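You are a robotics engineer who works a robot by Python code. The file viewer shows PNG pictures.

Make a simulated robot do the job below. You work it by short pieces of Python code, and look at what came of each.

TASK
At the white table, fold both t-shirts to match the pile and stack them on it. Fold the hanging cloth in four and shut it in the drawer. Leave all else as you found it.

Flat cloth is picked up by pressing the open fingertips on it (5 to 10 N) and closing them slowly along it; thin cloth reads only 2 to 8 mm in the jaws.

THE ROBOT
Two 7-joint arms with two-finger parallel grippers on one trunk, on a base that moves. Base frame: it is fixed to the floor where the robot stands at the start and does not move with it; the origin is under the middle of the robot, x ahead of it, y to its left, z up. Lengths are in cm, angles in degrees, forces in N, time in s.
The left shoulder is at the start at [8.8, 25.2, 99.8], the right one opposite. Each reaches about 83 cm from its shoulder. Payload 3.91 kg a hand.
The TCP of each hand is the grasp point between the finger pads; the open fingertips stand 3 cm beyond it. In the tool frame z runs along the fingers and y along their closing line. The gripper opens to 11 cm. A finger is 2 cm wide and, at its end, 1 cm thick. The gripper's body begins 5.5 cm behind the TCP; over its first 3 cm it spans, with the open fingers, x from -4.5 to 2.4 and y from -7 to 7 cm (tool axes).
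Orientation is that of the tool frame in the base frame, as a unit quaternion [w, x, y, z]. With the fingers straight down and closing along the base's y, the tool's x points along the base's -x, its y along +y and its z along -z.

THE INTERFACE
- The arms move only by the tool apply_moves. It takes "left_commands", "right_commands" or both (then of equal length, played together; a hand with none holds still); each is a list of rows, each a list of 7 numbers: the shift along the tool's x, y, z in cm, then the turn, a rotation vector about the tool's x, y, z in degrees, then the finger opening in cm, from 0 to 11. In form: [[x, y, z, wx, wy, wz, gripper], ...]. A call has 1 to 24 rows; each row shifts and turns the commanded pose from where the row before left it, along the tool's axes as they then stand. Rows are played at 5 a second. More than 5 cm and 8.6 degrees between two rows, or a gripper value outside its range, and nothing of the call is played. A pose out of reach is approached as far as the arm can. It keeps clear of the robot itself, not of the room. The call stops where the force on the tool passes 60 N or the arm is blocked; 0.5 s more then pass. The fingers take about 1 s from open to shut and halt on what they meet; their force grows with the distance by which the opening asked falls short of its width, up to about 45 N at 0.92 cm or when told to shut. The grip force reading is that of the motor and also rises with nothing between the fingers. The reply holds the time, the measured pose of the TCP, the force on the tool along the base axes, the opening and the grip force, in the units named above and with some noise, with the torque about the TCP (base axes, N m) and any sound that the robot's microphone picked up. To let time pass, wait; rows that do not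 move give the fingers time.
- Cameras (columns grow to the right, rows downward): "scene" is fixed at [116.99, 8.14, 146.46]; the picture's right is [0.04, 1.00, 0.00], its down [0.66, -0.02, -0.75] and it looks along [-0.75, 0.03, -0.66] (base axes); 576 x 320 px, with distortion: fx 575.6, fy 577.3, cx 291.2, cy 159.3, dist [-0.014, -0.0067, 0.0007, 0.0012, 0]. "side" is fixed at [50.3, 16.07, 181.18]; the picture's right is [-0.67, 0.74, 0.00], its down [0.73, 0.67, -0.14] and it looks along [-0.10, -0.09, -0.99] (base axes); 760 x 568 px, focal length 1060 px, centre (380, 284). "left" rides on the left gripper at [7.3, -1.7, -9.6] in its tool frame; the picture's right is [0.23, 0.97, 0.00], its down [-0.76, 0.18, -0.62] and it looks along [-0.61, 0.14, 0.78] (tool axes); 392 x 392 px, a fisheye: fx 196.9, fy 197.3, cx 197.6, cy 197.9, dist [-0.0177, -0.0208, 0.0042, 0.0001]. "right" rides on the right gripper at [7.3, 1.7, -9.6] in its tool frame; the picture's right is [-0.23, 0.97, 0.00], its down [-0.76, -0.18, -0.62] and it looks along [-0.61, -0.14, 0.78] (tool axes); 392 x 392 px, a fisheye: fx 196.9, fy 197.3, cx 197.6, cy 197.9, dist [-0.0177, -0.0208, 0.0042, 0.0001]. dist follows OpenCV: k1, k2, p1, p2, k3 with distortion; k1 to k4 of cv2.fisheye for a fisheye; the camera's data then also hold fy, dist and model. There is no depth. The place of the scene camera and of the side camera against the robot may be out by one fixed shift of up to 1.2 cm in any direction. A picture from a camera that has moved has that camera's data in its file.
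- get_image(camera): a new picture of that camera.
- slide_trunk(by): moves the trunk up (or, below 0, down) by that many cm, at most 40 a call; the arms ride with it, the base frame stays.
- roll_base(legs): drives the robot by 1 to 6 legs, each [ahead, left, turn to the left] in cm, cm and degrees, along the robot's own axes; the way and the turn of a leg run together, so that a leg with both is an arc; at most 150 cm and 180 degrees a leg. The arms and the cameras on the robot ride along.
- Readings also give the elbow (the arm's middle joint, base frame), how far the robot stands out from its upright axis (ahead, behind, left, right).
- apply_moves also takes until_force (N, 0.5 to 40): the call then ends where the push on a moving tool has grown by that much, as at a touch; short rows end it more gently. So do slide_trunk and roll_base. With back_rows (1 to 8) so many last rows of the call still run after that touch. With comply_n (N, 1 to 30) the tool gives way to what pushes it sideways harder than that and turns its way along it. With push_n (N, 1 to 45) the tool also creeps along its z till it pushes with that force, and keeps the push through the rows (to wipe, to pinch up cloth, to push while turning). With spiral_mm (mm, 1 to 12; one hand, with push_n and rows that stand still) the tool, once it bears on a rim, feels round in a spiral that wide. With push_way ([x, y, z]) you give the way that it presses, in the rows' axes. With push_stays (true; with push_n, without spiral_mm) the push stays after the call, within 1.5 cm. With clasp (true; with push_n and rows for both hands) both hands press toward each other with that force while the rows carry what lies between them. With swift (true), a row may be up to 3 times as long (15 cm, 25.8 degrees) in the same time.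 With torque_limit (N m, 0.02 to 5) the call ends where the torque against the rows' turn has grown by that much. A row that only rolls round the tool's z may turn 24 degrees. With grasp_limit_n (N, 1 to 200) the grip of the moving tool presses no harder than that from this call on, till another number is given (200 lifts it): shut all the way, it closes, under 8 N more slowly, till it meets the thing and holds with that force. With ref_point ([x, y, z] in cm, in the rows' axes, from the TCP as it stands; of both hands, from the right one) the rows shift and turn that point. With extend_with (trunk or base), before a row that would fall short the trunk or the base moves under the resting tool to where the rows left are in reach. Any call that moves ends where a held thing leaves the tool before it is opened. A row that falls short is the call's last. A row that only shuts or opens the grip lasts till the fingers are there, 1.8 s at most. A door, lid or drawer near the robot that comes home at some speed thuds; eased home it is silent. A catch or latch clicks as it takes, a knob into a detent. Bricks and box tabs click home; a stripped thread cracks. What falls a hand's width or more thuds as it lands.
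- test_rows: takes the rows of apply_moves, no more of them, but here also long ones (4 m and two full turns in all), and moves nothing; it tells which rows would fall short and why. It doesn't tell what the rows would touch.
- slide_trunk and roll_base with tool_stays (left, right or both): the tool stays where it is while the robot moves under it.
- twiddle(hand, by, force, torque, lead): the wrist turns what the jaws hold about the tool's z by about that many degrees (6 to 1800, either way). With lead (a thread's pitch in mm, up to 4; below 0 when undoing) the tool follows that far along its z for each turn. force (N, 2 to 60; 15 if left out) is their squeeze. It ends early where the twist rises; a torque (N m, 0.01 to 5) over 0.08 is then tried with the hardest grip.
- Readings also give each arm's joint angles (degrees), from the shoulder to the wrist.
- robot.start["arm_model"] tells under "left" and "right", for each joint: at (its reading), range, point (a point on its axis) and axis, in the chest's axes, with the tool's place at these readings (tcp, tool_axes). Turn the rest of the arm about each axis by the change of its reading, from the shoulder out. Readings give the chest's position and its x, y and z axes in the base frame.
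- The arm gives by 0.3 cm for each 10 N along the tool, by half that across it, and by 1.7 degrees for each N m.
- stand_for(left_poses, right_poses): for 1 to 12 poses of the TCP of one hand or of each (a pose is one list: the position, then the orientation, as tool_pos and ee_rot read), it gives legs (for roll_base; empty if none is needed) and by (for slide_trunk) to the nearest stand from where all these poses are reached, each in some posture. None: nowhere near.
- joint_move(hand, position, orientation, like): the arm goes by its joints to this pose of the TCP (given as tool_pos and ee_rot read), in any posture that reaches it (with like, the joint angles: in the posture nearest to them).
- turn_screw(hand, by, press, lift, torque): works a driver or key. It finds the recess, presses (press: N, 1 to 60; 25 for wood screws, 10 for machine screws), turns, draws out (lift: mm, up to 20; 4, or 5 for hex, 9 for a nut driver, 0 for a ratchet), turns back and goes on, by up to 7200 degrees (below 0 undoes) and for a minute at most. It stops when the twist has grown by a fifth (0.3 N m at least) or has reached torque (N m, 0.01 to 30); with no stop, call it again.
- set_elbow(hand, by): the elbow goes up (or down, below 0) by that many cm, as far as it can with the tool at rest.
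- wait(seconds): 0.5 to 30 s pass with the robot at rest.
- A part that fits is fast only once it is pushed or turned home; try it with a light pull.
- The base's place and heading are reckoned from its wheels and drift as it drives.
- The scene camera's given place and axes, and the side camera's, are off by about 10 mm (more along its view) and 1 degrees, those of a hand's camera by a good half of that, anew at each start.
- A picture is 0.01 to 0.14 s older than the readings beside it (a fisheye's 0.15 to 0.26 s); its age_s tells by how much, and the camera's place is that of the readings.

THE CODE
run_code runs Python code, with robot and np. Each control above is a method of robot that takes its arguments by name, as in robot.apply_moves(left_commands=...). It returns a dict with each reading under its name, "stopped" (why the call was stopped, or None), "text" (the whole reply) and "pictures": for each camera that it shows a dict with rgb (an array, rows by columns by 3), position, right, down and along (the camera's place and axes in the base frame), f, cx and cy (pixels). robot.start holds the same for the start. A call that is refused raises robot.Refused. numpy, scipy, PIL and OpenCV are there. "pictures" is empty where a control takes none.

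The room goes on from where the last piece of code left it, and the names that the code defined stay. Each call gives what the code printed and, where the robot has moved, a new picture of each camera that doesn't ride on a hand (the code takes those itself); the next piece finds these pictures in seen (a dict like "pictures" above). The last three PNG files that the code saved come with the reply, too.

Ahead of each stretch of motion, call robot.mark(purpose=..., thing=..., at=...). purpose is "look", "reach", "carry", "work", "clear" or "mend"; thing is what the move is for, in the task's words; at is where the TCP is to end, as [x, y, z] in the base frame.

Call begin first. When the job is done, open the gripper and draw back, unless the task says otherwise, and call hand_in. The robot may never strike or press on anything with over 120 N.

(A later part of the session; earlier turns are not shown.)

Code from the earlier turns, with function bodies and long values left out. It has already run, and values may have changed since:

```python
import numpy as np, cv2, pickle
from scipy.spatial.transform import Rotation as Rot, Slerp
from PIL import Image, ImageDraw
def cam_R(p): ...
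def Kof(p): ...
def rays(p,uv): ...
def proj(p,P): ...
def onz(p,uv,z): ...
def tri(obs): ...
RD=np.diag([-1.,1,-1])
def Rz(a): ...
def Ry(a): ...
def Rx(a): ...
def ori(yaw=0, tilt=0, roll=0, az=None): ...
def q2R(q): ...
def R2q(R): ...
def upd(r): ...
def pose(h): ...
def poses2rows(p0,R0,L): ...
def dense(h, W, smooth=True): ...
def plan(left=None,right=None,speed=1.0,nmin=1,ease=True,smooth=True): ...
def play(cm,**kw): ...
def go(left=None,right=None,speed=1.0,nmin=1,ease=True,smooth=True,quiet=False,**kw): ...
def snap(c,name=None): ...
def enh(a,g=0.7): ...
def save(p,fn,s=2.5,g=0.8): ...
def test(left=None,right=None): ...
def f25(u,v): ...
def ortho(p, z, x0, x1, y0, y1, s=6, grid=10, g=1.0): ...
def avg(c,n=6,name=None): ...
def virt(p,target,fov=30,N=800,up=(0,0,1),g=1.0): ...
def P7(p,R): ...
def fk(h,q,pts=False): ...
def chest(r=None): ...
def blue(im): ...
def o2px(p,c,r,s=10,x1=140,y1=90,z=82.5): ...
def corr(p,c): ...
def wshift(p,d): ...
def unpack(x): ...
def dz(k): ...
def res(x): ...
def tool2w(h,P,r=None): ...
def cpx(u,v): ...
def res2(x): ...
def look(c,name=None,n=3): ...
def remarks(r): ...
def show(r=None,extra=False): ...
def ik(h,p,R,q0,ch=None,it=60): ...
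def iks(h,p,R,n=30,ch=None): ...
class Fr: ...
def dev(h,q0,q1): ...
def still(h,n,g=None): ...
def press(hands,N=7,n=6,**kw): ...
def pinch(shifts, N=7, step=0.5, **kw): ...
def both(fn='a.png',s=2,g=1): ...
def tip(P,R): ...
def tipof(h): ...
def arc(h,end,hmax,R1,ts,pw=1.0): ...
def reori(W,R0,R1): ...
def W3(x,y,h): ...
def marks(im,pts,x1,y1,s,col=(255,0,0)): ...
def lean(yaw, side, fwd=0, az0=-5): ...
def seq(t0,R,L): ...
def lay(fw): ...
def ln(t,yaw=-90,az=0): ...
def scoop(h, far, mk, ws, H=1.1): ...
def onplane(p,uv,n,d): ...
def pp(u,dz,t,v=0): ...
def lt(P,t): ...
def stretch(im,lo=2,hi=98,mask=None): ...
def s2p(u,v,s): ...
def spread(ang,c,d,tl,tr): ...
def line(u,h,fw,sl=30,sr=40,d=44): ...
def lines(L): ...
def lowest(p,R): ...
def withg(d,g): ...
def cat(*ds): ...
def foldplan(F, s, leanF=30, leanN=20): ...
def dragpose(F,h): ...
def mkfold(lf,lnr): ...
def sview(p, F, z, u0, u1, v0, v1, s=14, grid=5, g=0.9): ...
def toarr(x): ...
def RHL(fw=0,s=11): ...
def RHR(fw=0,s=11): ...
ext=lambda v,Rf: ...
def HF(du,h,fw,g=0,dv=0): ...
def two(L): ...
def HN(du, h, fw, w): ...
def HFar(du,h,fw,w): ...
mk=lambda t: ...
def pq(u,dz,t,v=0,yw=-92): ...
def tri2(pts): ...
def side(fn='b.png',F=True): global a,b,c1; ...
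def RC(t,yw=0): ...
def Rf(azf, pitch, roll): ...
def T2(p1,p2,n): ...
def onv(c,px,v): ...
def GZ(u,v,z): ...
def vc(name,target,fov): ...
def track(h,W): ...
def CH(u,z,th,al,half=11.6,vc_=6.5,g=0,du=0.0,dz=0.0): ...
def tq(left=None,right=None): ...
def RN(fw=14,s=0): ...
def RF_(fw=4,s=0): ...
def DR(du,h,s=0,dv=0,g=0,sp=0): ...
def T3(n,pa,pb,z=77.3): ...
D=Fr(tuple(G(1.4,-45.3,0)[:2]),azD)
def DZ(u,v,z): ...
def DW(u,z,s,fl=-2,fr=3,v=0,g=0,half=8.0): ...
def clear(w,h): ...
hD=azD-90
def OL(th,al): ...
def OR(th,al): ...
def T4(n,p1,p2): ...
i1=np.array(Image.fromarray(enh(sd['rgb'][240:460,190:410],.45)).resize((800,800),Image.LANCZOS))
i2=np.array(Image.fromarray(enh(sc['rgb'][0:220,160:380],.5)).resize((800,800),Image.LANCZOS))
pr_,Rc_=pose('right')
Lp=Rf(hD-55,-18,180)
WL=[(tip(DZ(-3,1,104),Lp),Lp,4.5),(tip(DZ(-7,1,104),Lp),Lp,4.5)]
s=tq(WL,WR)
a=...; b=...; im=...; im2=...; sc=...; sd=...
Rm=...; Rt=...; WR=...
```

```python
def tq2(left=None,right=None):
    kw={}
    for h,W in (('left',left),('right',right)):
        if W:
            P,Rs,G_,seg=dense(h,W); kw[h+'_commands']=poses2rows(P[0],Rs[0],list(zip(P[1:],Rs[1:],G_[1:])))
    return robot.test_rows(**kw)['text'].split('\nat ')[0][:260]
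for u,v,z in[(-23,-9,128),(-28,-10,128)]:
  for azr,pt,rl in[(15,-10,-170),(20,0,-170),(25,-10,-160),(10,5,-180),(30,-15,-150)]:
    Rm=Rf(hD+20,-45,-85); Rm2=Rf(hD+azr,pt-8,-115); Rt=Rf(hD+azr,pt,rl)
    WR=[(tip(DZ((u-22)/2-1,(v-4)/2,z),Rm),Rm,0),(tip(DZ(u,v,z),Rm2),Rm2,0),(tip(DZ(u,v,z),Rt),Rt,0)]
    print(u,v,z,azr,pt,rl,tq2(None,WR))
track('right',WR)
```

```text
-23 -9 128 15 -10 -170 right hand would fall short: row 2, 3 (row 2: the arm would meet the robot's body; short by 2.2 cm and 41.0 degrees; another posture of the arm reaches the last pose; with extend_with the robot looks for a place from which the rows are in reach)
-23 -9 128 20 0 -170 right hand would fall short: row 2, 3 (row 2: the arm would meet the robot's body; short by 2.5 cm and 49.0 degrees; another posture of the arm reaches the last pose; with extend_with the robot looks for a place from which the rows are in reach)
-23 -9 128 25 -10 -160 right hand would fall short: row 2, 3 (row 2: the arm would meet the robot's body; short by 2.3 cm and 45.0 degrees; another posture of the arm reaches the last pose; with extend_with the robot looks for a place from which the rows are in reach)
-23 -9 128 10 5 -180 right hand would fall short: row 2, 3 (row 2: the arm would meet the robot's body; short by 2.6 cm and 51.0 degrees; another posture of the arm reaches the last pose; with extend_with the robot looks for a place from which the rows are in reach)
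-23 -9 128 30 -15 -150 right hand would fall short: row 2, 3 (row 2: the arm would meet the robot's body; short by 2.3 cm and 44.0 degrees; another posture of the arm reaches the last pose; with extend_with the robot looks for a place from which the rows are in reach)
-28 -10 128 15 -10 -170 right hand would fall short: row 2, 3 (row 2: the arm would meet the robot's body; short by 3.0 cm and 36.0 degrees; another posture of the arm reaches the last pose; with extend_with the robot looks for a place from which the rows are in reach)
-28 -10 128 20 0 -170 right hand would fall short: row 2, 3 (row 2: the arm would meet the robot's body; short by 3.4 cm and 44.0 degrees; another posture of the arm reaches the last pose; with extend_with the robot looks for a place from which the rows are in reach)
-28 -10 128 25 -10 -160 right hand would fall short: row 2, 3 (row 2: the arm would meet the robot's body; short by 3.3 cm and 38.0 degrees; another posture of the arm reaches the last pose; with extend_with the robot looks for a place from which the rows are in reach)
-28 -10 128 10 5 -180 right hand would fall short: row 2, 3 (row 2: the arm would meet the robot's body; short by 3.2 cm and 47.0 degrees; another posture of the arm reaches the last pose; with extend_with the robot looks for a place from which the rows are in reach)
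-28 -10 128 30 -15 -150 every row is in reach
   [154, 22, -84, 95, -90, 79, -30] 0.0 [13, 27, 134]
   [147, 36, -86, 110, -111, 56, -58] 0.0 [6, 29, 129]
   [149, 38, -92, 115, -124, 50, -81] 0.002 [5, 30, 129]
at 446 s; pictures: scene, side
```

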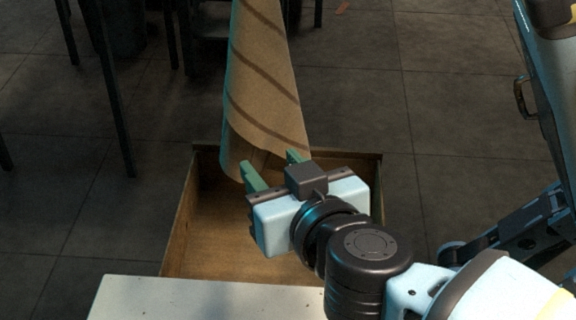

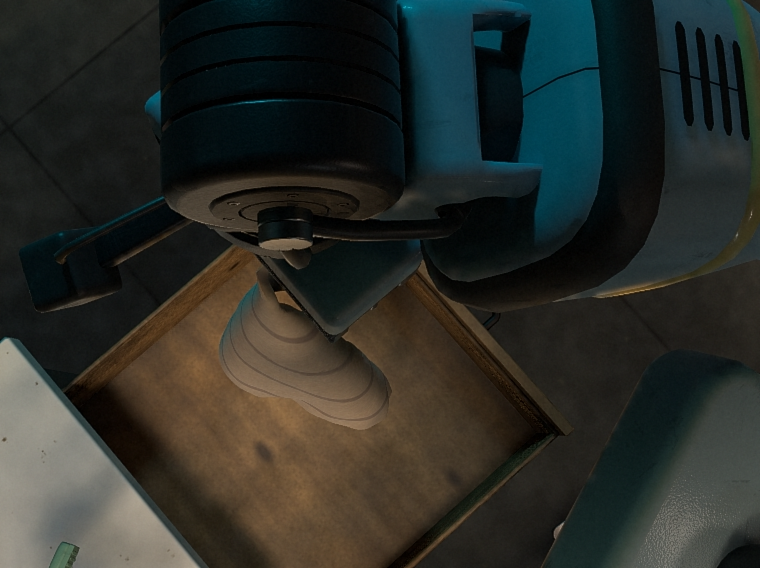

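```python
ok=[]
for u,v,z in[(-28,-10,128),(-26,-10,123),(-25,-14,124),(-30,-14,128),(-23,-8,120)]:
  for azr,pt,rl in[(30,-15,-180),(20,-20,-180),(10,-25,-180),(0,-30,-180),(20,-20,-165)]:
    Rm=Rf(hD+25,-50,-85); Rm2=Rf(hD+azr,pt-8,-125); Rt=Rf(hD+azr,pt,rl)
    WR=[(tip(DZ((u-22)/2-2,(v-4)/2,z),Rm),Rm,0),(tip(DZ(u,v,z),Rm2),Rm2,0),(tip(DZ(u,v,z),Rt),Rt,0)]
    print(u,v,z,azr,pt,rl,tq2(None,WR)[:120])
```

```text
-28 -10 128 30 -15 -180 every row is in reach
-28 -10 128 20 -20 -180 every row is in reach
-28 -10 128 10 -25 -180 right hand would fall short: row 2, 3 (row 2: the arm would meet the robot's body; short by 0.8 cm and 11.0 degrees; the
-28 -10 128 0 -30 -180 right hand would fall short: row 2, 3 (row 2: the arm would meet the robot's body; short by 0.5 cm and 6.0 degrees; the 
-28 -10 128 20 -20 -165 every row is in reach
-26 -10 123 30 -15 -180 every row is in reach
-26 -10 123 20 -20 -180 right hand would fall short: row 2, 3 (row 2: the arm would meet the robot's body; short by 1.9 cm and 33.0 degrees; ano
-26 -10 123 10 -25 -180 right hand would fall short: row 2, 3 (row 2: the arm would meet the robot's body; short by 1.9 cm and 29.0 degrees; ano
-26 -10 123 0 -30 -180 right hand would fall short: row 2, 3 (row 2: the arm would meet the robot's body; short by 1.9 cm and 22.0 degrees; ano
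-26 -10 123 20 -20 -165 right hand would fall short: row 2, 3 (row 2: the arm would meet the robot's body; short by 1.9 cm and 33.0 degrees; ano
-25 -14 124 30 -15 -180 every row is in reach
-25 -14 124 20 -20 -180 every row is in reach
-25 -14 124 10 -25 -180 every row is in reach
-25 -14 124 0 -30 -180 right hand would fall short: row 2 (row 2: the arm would meet the robot's body; short by 0.6 cm and 4.0 degrees; another
-25 -14 124 20 -20 -165 every row is in reach
-30 -14 128 30 -15 -180 every row is in reach
-30 -14 128 20 -20 -180 every row is in reach
-30 -14 128 10 -25 -180 every row is in reach
-30 -14 128 0 -30 -180 every row is in reach
-30 -14 128 20 -20 -165 every row is in reach
-23 -8 120 30 -15 -180 right hand would fall short: row 1, 2, 3 (row 1: the arm would meet the robot's body; short by 0.7 cm and 3.0 degrees; a
-23 -8 120 20 -20 -180 right hand would fall short: row 1, 2, 3 (row 1: the arm would meet the robot's body; short by 0.7 cm and 3.0 degrees; a
-23 -8 120 10 -25 -180 right hand would fall short: row 1, 2, 3 (row 1: the arm would meet the robot's body; short by 0.7 cm and 3.0 degrees; a
-23 -8 120 0 -30 -180 right hand would fall short: row 1, 2, 3 (row 1: the arm would meet the robot's body; short by 0.7 cm and 3.0 degrees; a
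-23 -8 120 20 -20 -165 right hand would fall short: row 1, 2, 3 (row 1: the arm would meet the robot's body; short by 0.7 cm and 3.0 degrees; a
at 446 s; pictures: scene, side
```

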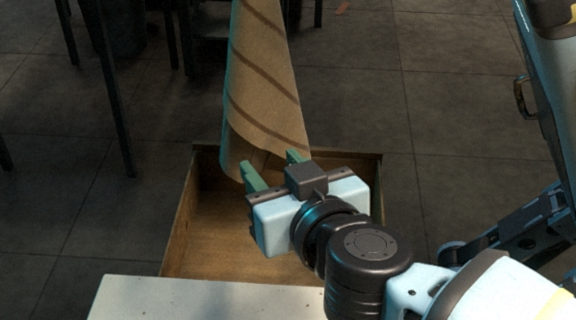

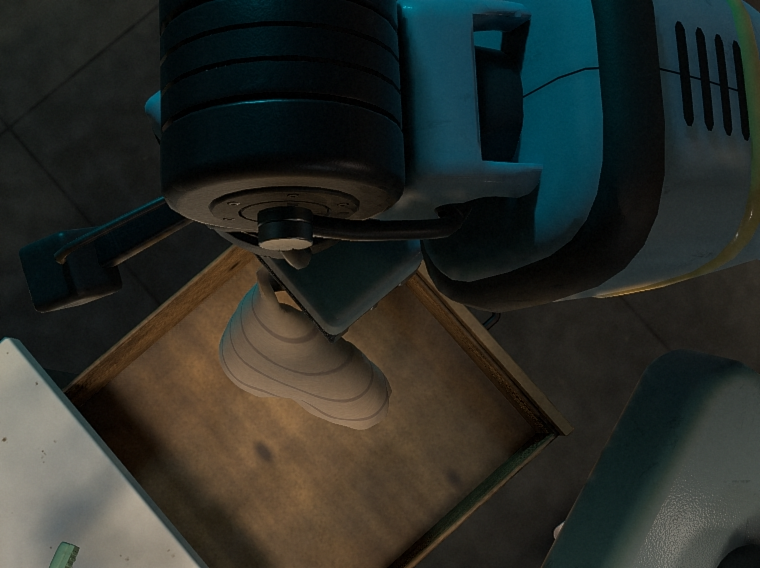

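```python
u,v,z,azr,pt=-27.5,-14,128,12,-22
Rm=Rf(hD+25,-50,-85); Rm2=Rf(hD+azr,pt-8,-125); Rt=Rf(hD+azr,pt,-180)
WR=[(tip(DZ((u-22)/2-2,(v-4)/2,z),Rm),Rm,0),(tip(DZ(u,v,z),Rm2),Rm2,0),(tip(DZ(u,v,z),Rt),Rt,0)]
Lp=Rf(hD-52,-18,180)
WL=[(tip(DZ(-3,-.5,104),Lp),Lp,4.5),(tip(DZ(-8,-1.5,104),Lp),Lp,4.5),(tip(DZ(-12,-2,103.5),Lp),Lp,4.5)]
s=tq(WL,WR); print(s)
if 'every row' in s:
    go(WL,WR,speed=.75,quiet=True); upd(robot.wait(seconds=3)); show(extra=True)
    a=look('left','mL3',4); b=look('right','mR3',4)
    im,c1=virt(a,DZ(-26,-11,104),fov=75,N=800,g=.6); im2,c2=virt(b,DZ(-26,-11,108),fov=70,N=800,up=D.u,g=.55)
    Image.fromarray(np.hstack([im,im2])).save('b.png')
```

```text
every row is in reach
t 454.3 stopped: None
  left [ 61.61   8.49 104.44] z [-0.78 -0.55 -0.31] y [ 0.57 -0.82  0.  ] F [-0.6, -0.2, 1.1] w 4.5 gf 0.1
     J [89.1, 70.0, -68.2, 137.6, 46.9, -26.9, 35.8] elb [104.28, 31.89, 108.7]
  right [ 42.71  -1.74 129.11] z [ 0.15 -0.91 -0.38] y [ 0.99  0.16 -0.  ] F [0.5, 1.2, 1.8] w 0.19 gf 44.8
     J [153.8, 24.8, -95.9, 102.3, -118.9, 65.9, -104.1] elb [11.59, 27.5, 133.01]
  base [50.44, 55.69, -94.9] chest [50.23, 51.32, 115.02] trunk [-40.4, 11.0] out [61.0, 29.0, 62.0, 43.0]
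  >> ['stops so far: 1']
at 457 s; pictures: scene, side, b.png
```

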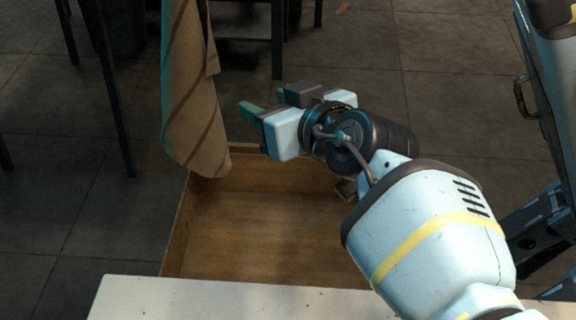

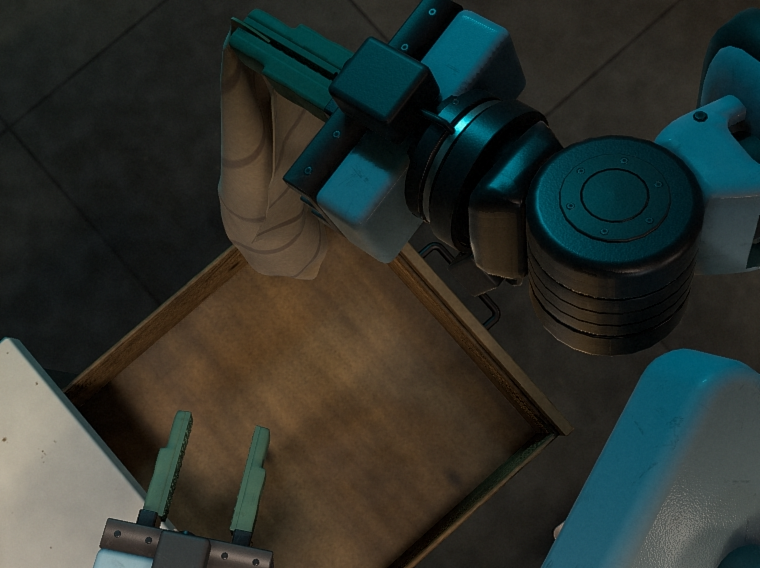

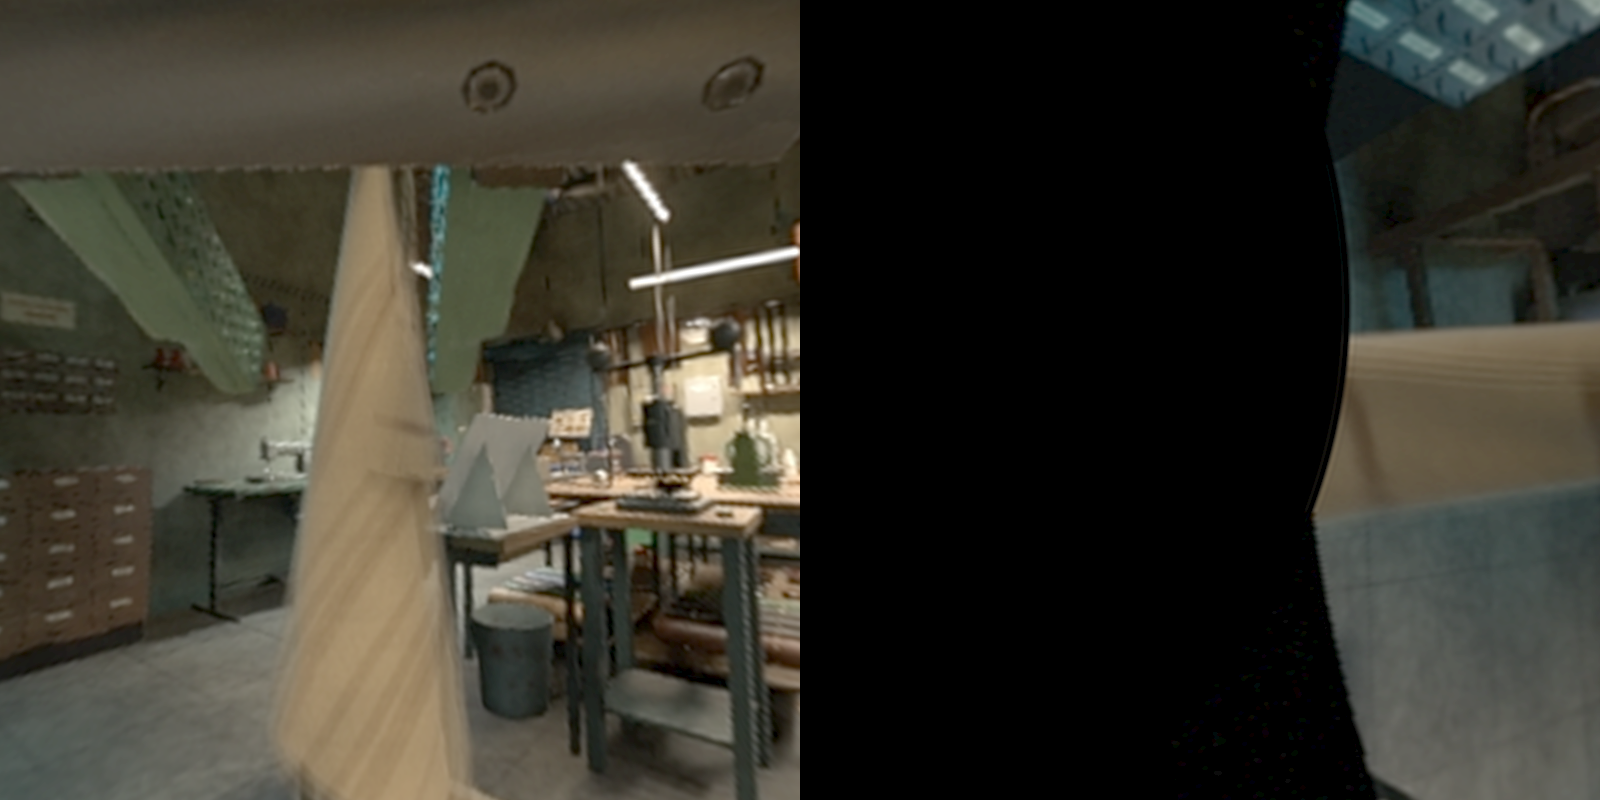

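```python
upd(robot.wait(seconds=6))
a=look('left','mL4',3); b=look('right','mR4',3); sd=look('side','mS4',3); sc=look('scene','mC4',3)
im,c1=virt(a,DZ(-26,-11,102),fov=45,N=800,g=.6)
i2=np.array(Image.fromarray(enh(sc['rgb'][0:200,110:310],.5)).resize((800,800),Image.LANCZOS))
Image.fromarray(np.hstack([im,i2])).save('b.png')
i1=np.array(Image.fromarray(enh(sd['rgb'][60:300,170:410],.45)).resize((800,800),Image.LANCZOS))
Image.fromarray(np.hstack([i1,np.array(Image.fromarray(enh(b['rgb'],.7)).resize((800,800),Image.LANCZOS))])).save('a.png')
```

```text
at 467 s; pictures: scene, side, b.png, a.png
```

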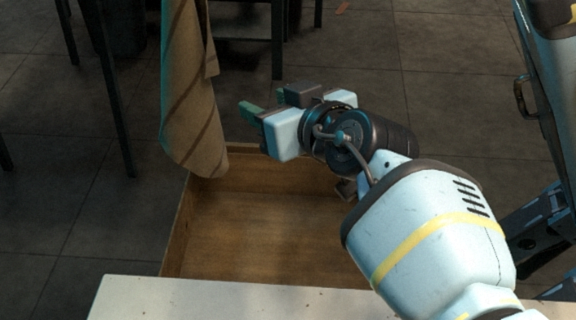

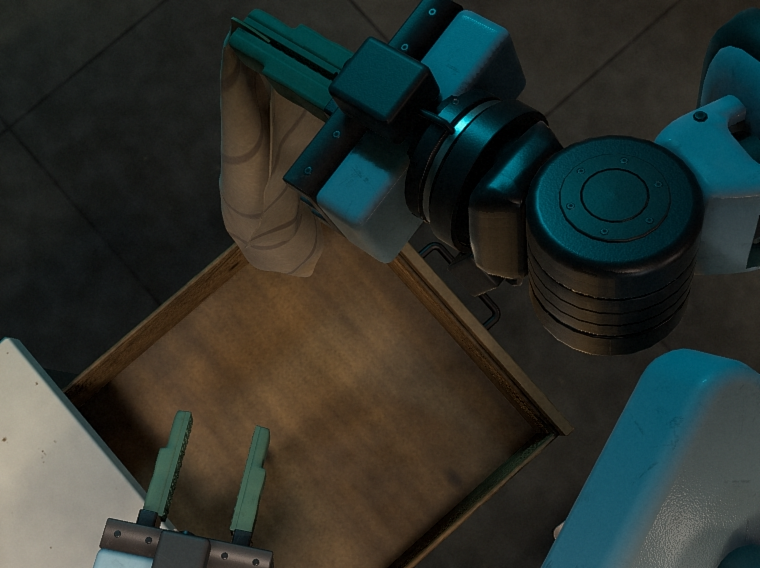

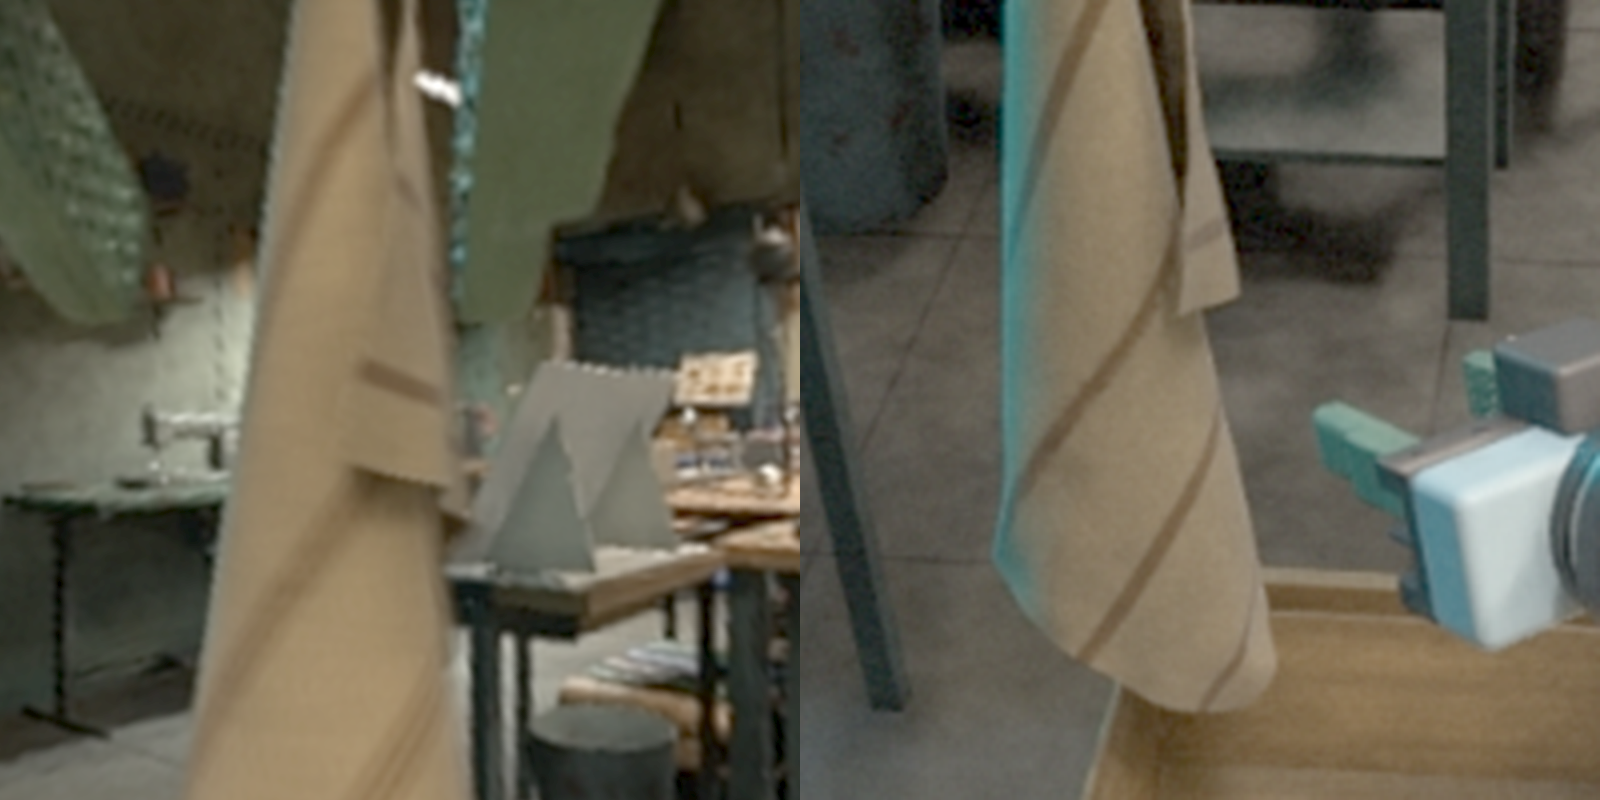

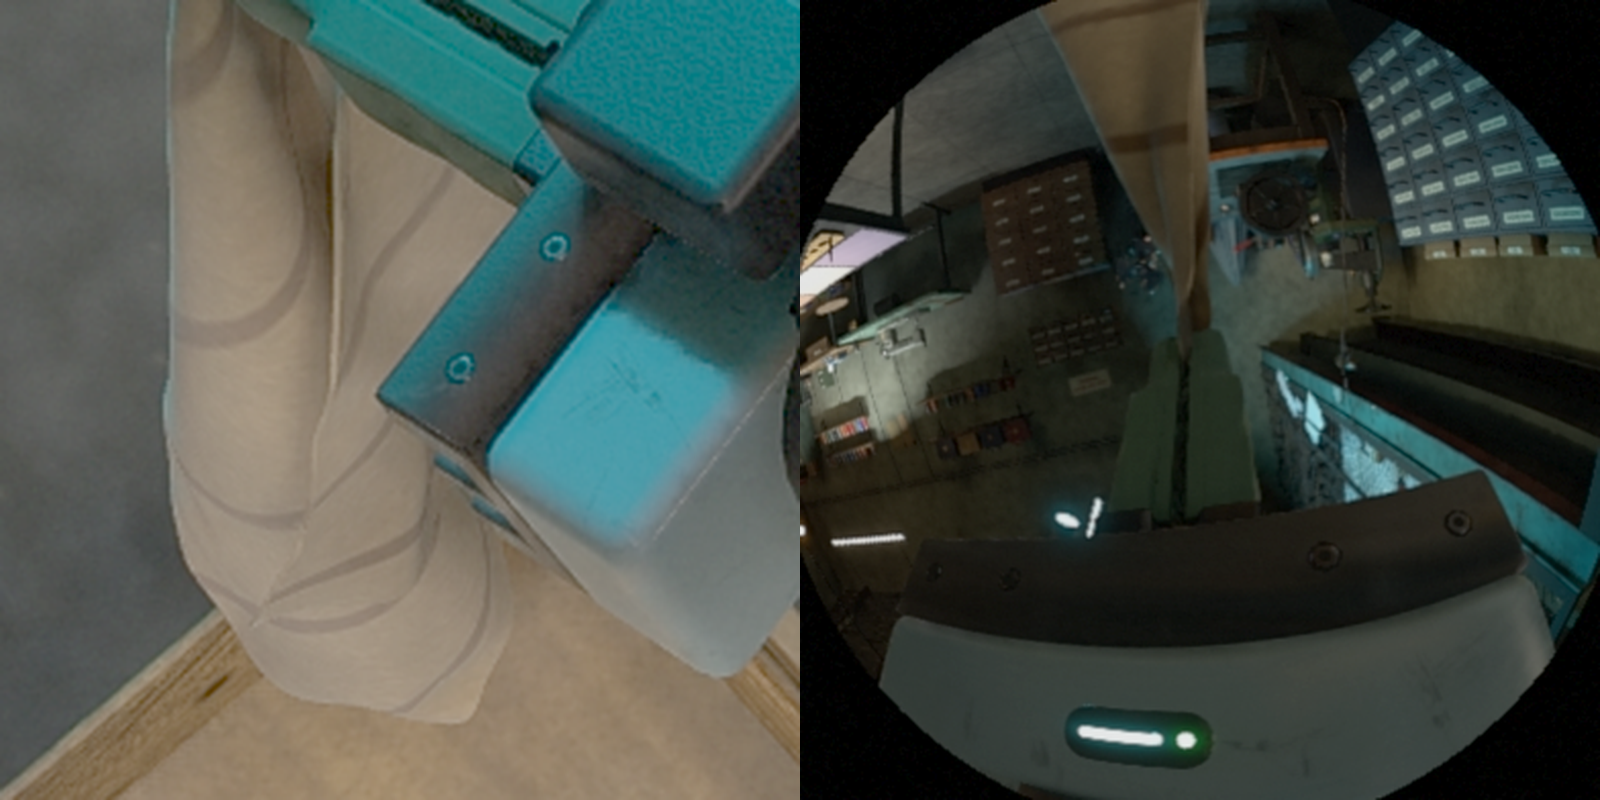

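```python
upd(robot.wait(seconds=12))
L_=[look('left',n=1) for i in range(4)]; S_=[look('side',n=1) for i in range(4)]
row1=np.hstack([virt(x,DZ(-25,-11,100),fov=24,N=400,g=.6)[0] for x in L_])
row2=np.hstack([np.array(Image.fromarray(enh(x['rgb'][180:290,215:325],.45)).resize((400,400),Image.LANCZOS)) for x in S_])
Image.fromarray(np.vstack([row1,row2])).save('b.png')
```

```text
at 481 s; pictures: scene, side, b.png
```

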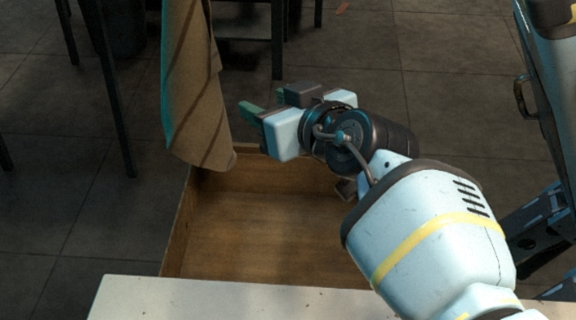

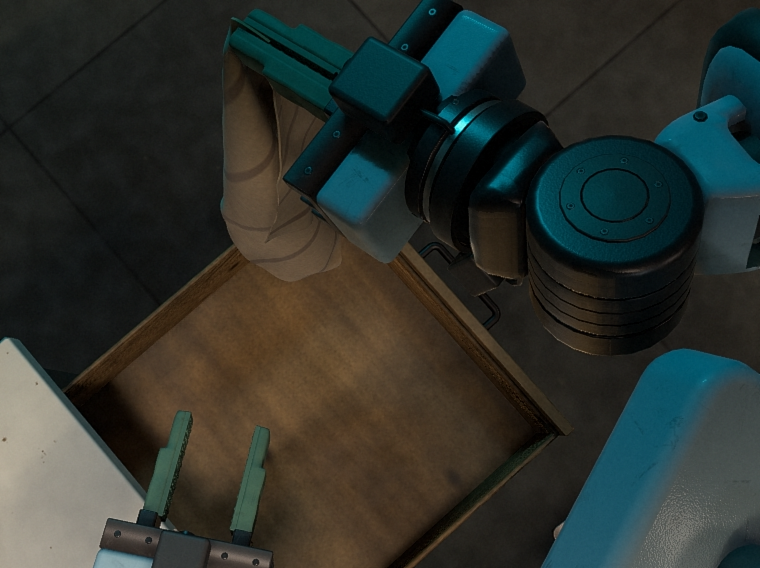

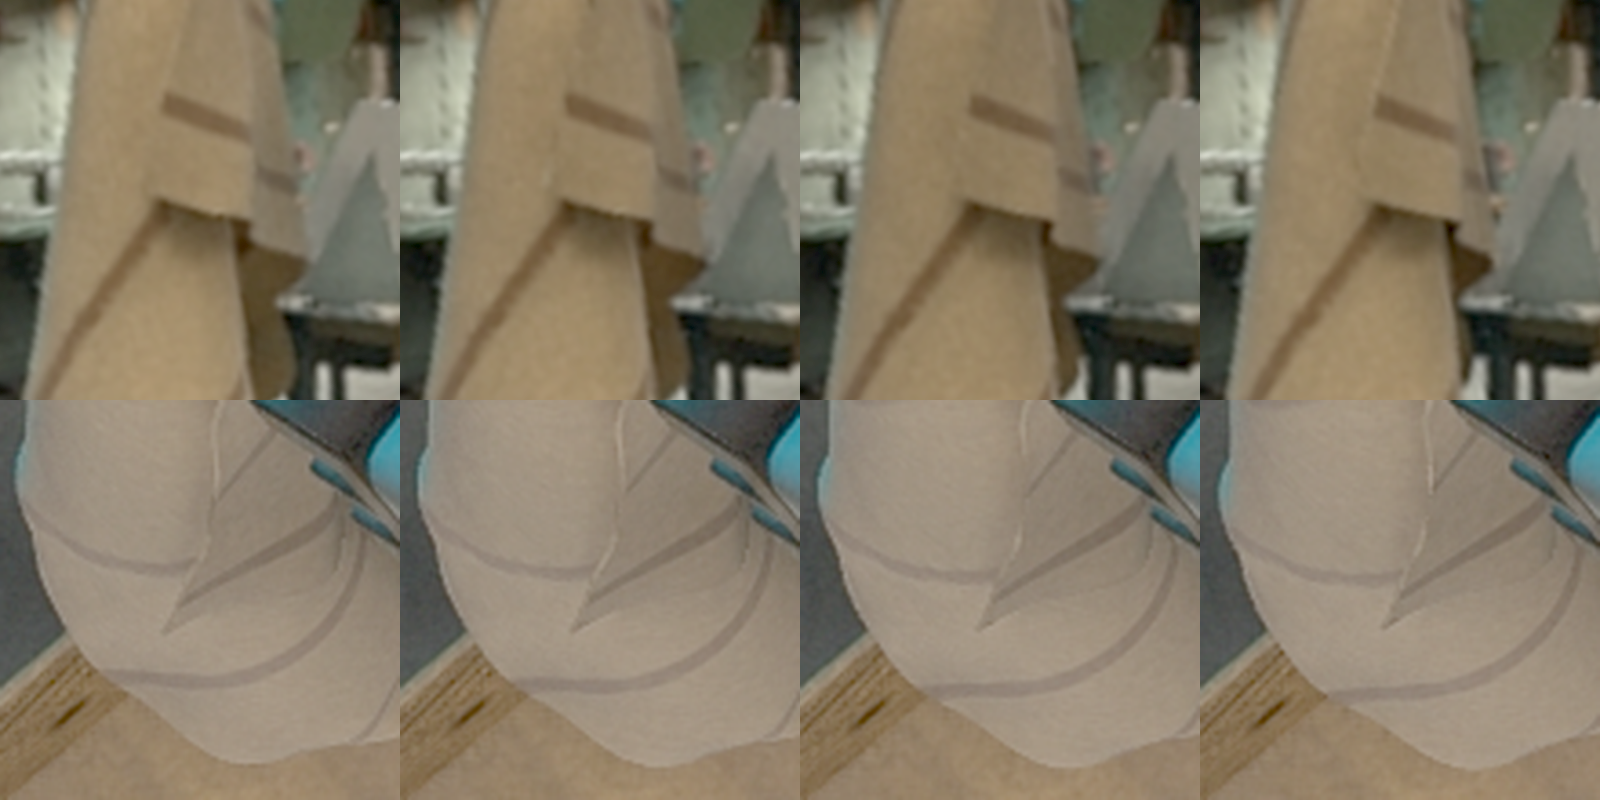

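```python
def shifted(p,dyaw,t):
    q=dict(p); M=Rz(dyaw); c0=np.array([55,10,0.]); q['position']=M@(np.array(p['position'])-c0)+c0+np.array([*t,0])
    for k in('right','down','along'): q[k]=M@np.array(p[k])
    return q
pL,RL=pose('left'); Tm=tipof('left')+RL[:,0]*(-1.0)
q=shifted(S_[1],2.9,(0,0)); d=rays(q,np.array([222.5,419.5]))[0]; o=q['position']; X=o+d*(Tm[2]-o[2])/d[2]; tS=(Tm-X)[:2]; print('shift',tS)
Sq=shifted(S_[1],2.9,tS)
cc=virt(L_[1],DZ(-25,-11,100),fov=24,N=400)[1]
CA,e=tri([(cc,np.array([152,198.])),(Sq,np.array([215+172/3.636,180+231/3.636]))]); print(D.inv(CA),CA[2],e)
CB,e=tri([(cc,np.array([252,219.])),(Sq,np.array([215+335/3.636,180+165/3.636]))]); print(D.inv(CB),CB[2],e)
Lg=Rf(hD-92,-16,180)
Pp=CA-4.5*Lg[:,2]-.9*Lg[:,0]
WL=[(tip(Pp,Lg),Lg,3.2)]
s=tq(WL+[(tip(CA+2.3*Lg[:,2]-.9*Lg[:,0],Lg),Lg,3)],None); print(s,lowest(*WL[0][:2]))
if 'every row' in s:
    go(WL,None,speed=.6,quiet=True); show(extra=True)
    L_=[look('left',n=1) for i in range(4)]; S_=[look('side',n=1) for i in range(4)]
    row1=np.hstack([virt(x,CA,fov=40,N=400,g=.6)[0] for x in L_])
    row2=np.hstack([np.array(Image.fromarray(enh(x['rgb'][190:350,170:330],.45)).resize((400,400),Image.LANCZOS)) for x in S_])
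    Image.fromarray(np.vstack([row1,row2])).save('b.png')
```

```text
shift [ 1.51 -0.66]
[-22.87 -10.9 ] 100.10508517929276 [0.15, 0.15]
[-26.46  -9.81] 99.35768439934495 [0.18, 0.18]
every row is in reach 14.002865948574367
t 483.1 stopped: None
  left [ 54.95  -2.19 103.03] z [-0.96  0.08 -0.28] y [-0.08 -1.   -0.  ] F [-1.2, -0.4, 0.2] w 3.19 gf 0.0
     J [93.1, 40.0, -63.9, 84.4, 135.5, -56.0, -67.7] elb [92.3, 20.32, 104.71]
  right [ 42.72  -1.73 129.13] z [ 0.15 -0.91 -0.38] y [ 0.99  0.16 -0.  ] F [0.5, 1.2, 2.0] w 0.19 gf 44.6
     J [153.7, 24.8, -95.9, 102.3, -118.9, 65.9, -104.0] elb [11.61, 27.5, 133.09]
  base [50.44, 55.69, -94.9] chest [50.2, 51.32, 115.07] trunk [-40.4, 11.0] out [63.0, 29.0, 52.0, 43.0]
  >> ["left joints allow a turn about the tool's z of: [110.0, -250.0]", 'stops so far: 1']
at 483 s; pictures: scene, side, b.png
```

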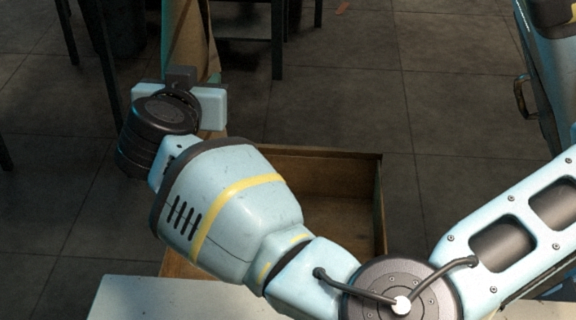

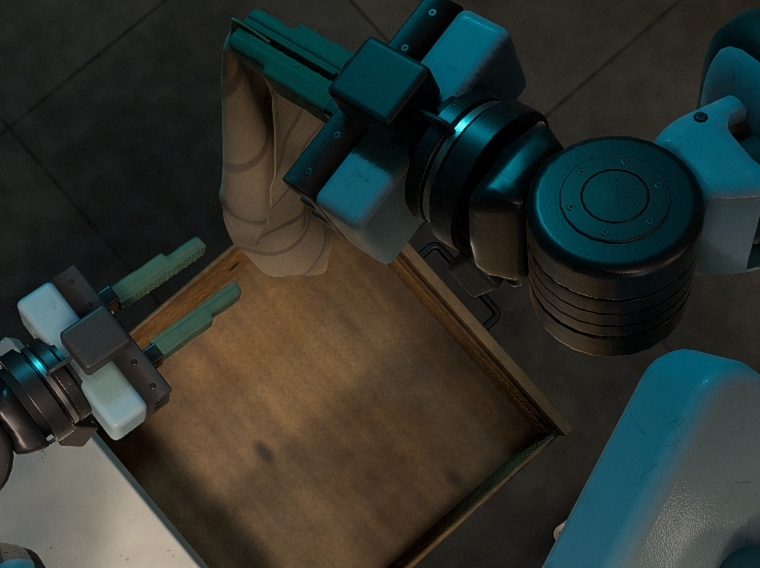

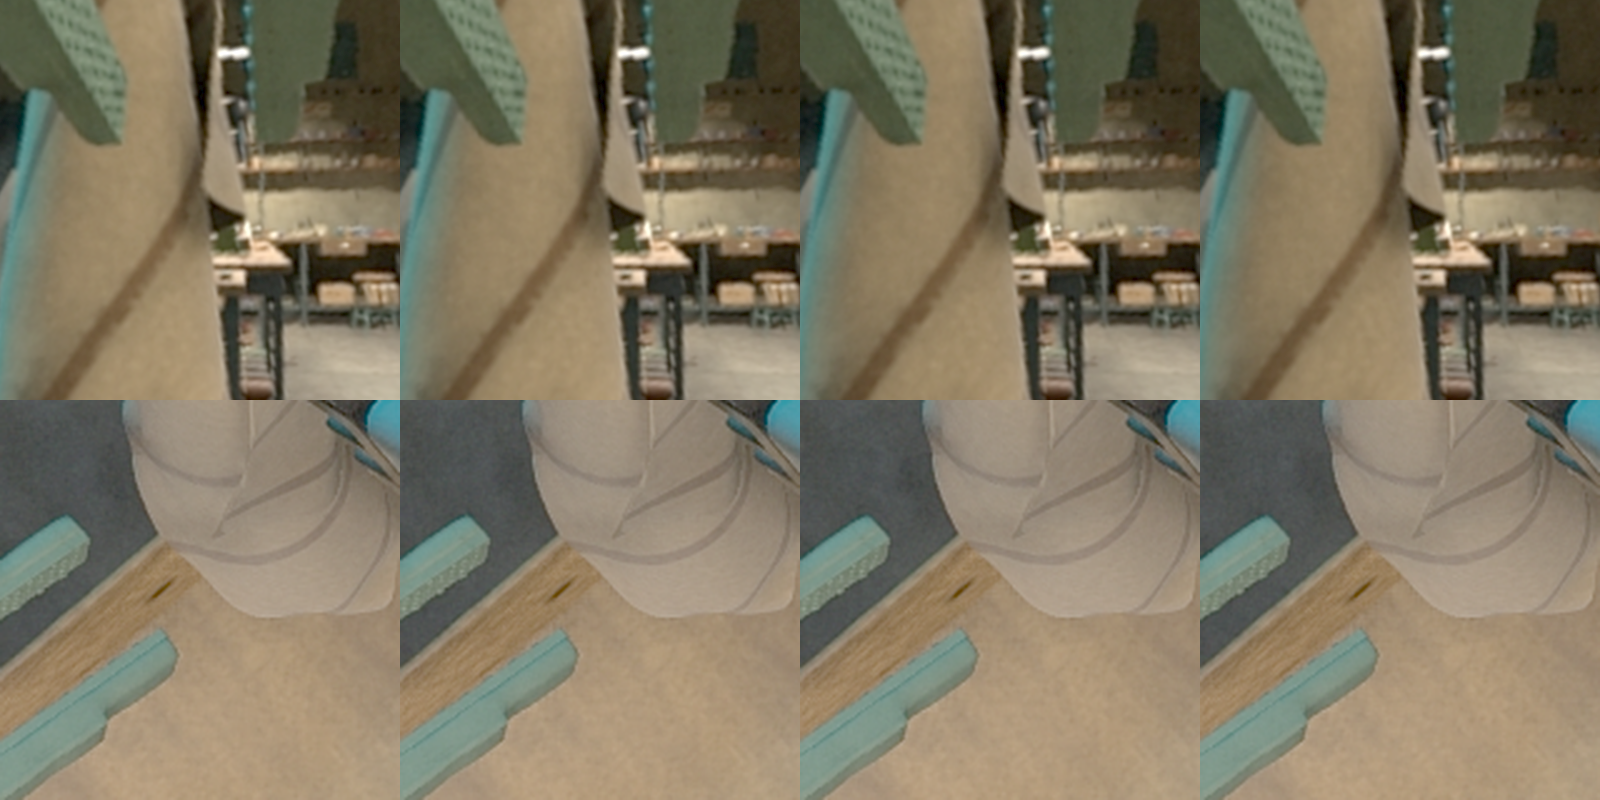

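```python
cc=virt(L_[1],CA,fov=40,N=400)[1]; Sq=shifted(S_[1],2.9,tS)
pL,RL=pose('left')
CA2,e=tri([(cc,np.array([204,186.])),(Sq,np.array([170+214/2.5,190+139/2.5]))]); print(np.round(RL.T@(CA2-pL),2),e)
off=-0.9*Lg[:,1]; print(D.inv(CA2+off)-D.inv(CA2))
P=CA2+2.2*Lg[:,2]-.9*Lg[:,0]+off
go([(tip(P-4*Lg[:,2],Lg),Lg,3.1),(tip(P,Lg),Lg,3.0)],None,speed=.35,quiet=True)
x=look('left',n=1); y=look('side',n=1)
r=play({'left_commands':[[0,0,0,0,0,0,g] for g in(0,0,0)]}); show(r)
x2=look('left',n=1); y2=look('side',n=1)
Image.fromarray(np.vstack([np.hstack([virt(k,CA,fov=40,N=500,g=.6)[0] for k in(x,x2)]),np.hstack([np.array(Image.fromarray(enh(k['rgb'][160:320,190:350],.45)).resize((500,500),Image.LANCZOS)) for k in(y,y2)])])).save('b.png')
```

```text
[ 0.57 -0.12  7.  ] [0.09, 0.09]
[0.03 0.9 ]
t 486.7 stopped: None
  left [ 48.99  -0.65 101.61] z [-0.96  0.07 -0.27] y [-0.07 -1.    0.  ] F [-1.3, -0.2, 0.5] w 0.19 gf 45.3
  right [ 42.72  -1.72 129.13] z [ 0.15 -0.91 -0.38] y [ 0.99  0.16 -0.  ] F [0.4, 1.2, 2.0] w 0.19 gf 45.7
  >> ["left joints allow a turn about the tool's z of: [120.0, -250.0]", 'stops so far: 1']
at 487 s; pictures: scene, side, b.png
```

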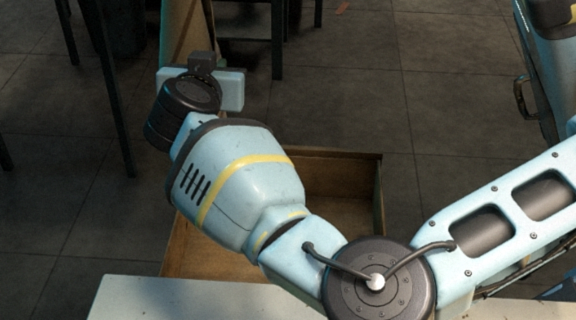

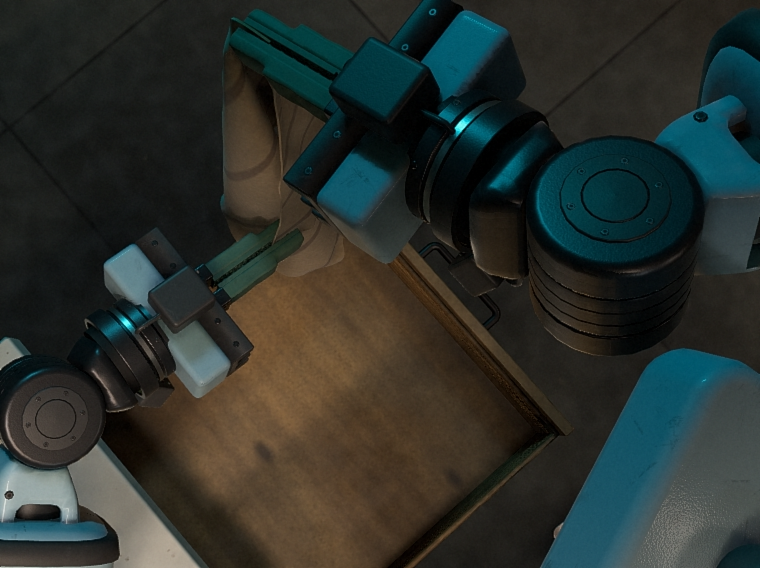

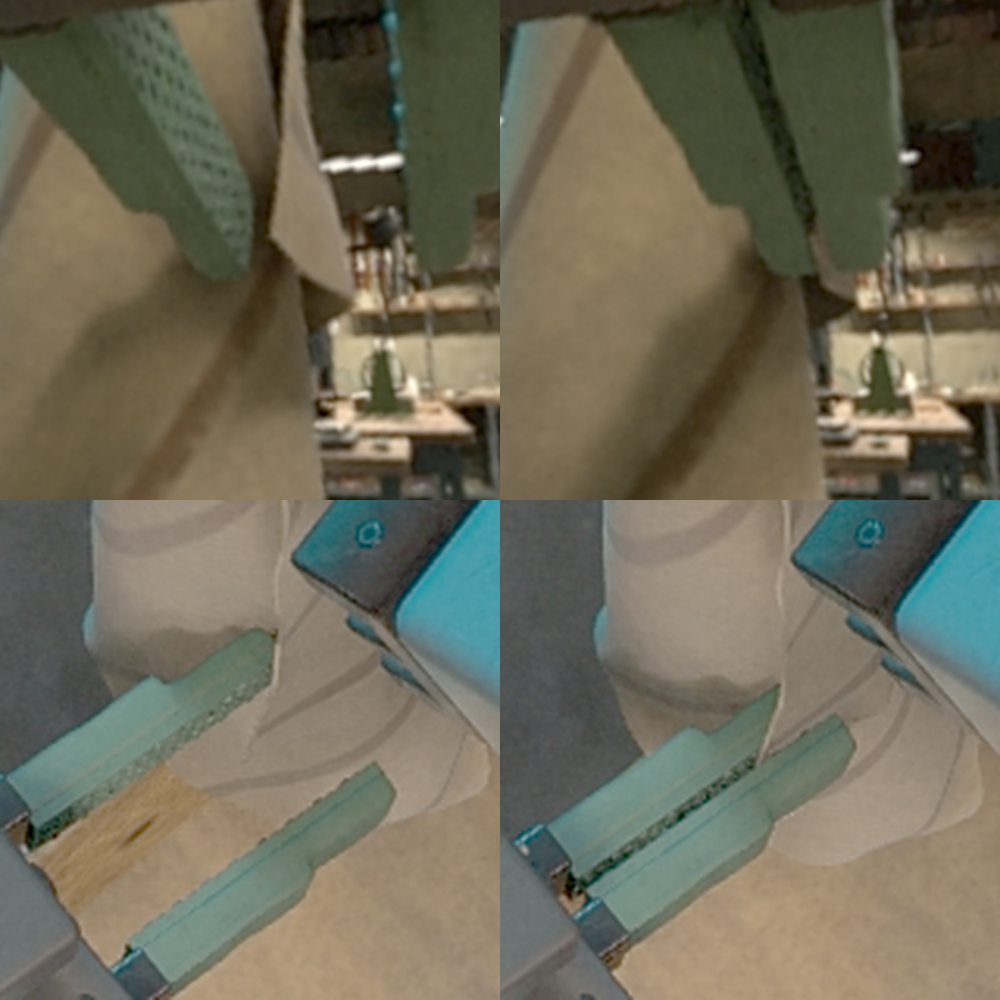

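```python
print(np.linalg.norm(tipof('left')-tipof('right')))
def RS(t): return ln(t,hD-90,hD)
L1=Rf(hD-85,-35,180); sl=Slerp([0,1],Rot.from_matrix([pose('left')[1],RS(45)])); Lm=sl([.25,.6]).as_matrix()
sr=Slerp([0,1],Rot.from_matrix([pose('right')[1],ln(45,hD-85,hD+10)])); Rm=sr([.3,.7]).as_matrix()
for vv in (2,-1,-4):
    WL=[(tip(DZ(-17,-7,105),Lm[0]),Lm[0],0),(tip(DZ(-11,-4+vv/2,116),Lm[1]),Lm[1],0),(tip(DZ(-9.3,vv,128),RS(45)),RS(45),0)]
    WR=[(tip(DZ(-30,-12,128),Rm[0]),Rm[0],0),(tip(DZ(-34.5,-7+vv/2,128),Rm[1]),Rm[1],0),(tip(DZ(-36.7,vv,128),sr([1]).as_matrix()[0]),sr([1]).as_matrix()[0],0)]
    s=tq(WL,WR); print(vv,s,[round(np.linalg.norm((l[0]+3*l[1][:,2])-(r_[0]+3*r_[1][:,2])),1) for l,r_ in zip(WL,WR)])
    if 'every row' in s: break
if 'every row' in s:
    go(WL,WR,speed=.7,quiet=True); show(extra=True); a,b=both(g=.7)
```

```text
27.658873961389602
2 left hand would fall short: row 3 (row 3: the arm would meet the robot's body; short by 4.1 cm and 11.0 degrees; the last pose is in reach with the tr [np.float64(26.9), np.float64(26.6), np.float64(27.4)]
-1 right hand would fall short: row 1, 2, 3 (row 1: the arm would meet the robot's body; short by 1.1 cm and 11.0 degrees; the last pose is in reach with [np.float64(26.9), np.float64(26.6), np.float64(27.4)]
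-4 right hand would fall short: row 1, 2, 3 (row 1: the arm would meet the robot's body; short by 1.1 cm and 11.0 degrees; another posture of the arm rea [np.float64(26.9), np.float64(26.6), np.float64(27.4)]
at 487 s; pictures: scene, side
```

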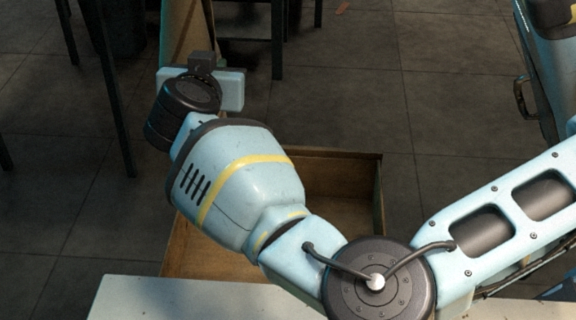

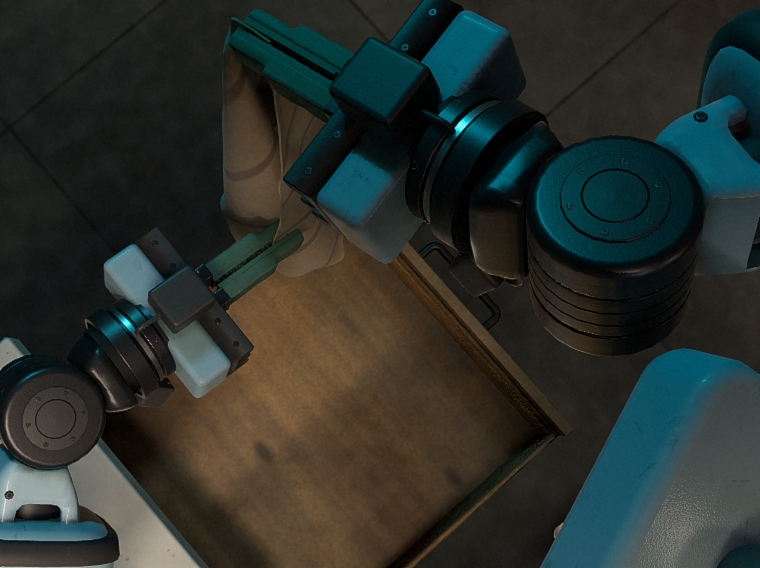

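```python
def SL(t,s): return Rz(hD)@Ry(-t)@Rx(-s)@Rz(-90)@RD
def SR(t,s): return Rz(hD)@Ry(-t)@Rx(s)@Rz(-90)@RD
def mkS(vv,t,s,z=128):
    sl=Slerp([0,1],Rot.from_matrix([pose('left')[1],SL(t,s)])); Lm=sl([.25,.6]).as_matrix()
    sr=Slerp([0,1],Rot.from_matrix([pose('right')[1],SR(t,s)])); Rm=sr([.25,.65]).as_matrix()
    WL=[(tip(DZ(-19,-8.5,104.5),Lm[0]),Lm[0],0),(tip(DZ(-12,-6+vv/2,116),Lm[1]),Lm[1],0),(tip(DZ(-9.4,vv,z),SL(t,s)),SL(t,s),0)]
    WR=[(tip(DZ(-31,-14.5,128),Rm[0]),Rm[0],0),(tip(DZ(-35.5,-9+vv/2,128),Rm[1]),Rm[1],0),(tip(DZ(-36.6,vv,z),SR(t,s)),SR(t,s),0)]
    return WL,WR
for vv in (2,-2,-6):
    for t_,s_ in((45,20),(35,20),(45,30),(30,12)):
        print(vv,t_,s_,tq2(*mkS(vv,t_,s_))[:170])
```

```text
2 45 20 right hand would fall short: row 3 (row 3: the arm would meet the robot's body; short by 4.9 cm and 18.0 degrees; another posture of the arm reaches the last pose; with e
2 35 20 every row is in reach
2 45 30 every row is in reach
2 30 12 every row is in reach
-2 45 20 every row is in reach
-2 35 20 every row is in reach
-2 45 30 every row is in reach
-2 30 12 every row is in reach
-6 45 20 every row is in reach
-6 35 20 every row is in reach
-6 45 30 every row is in reach
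-6 30 12 every row is in reach
at 487 s; pictures: scene, side
```

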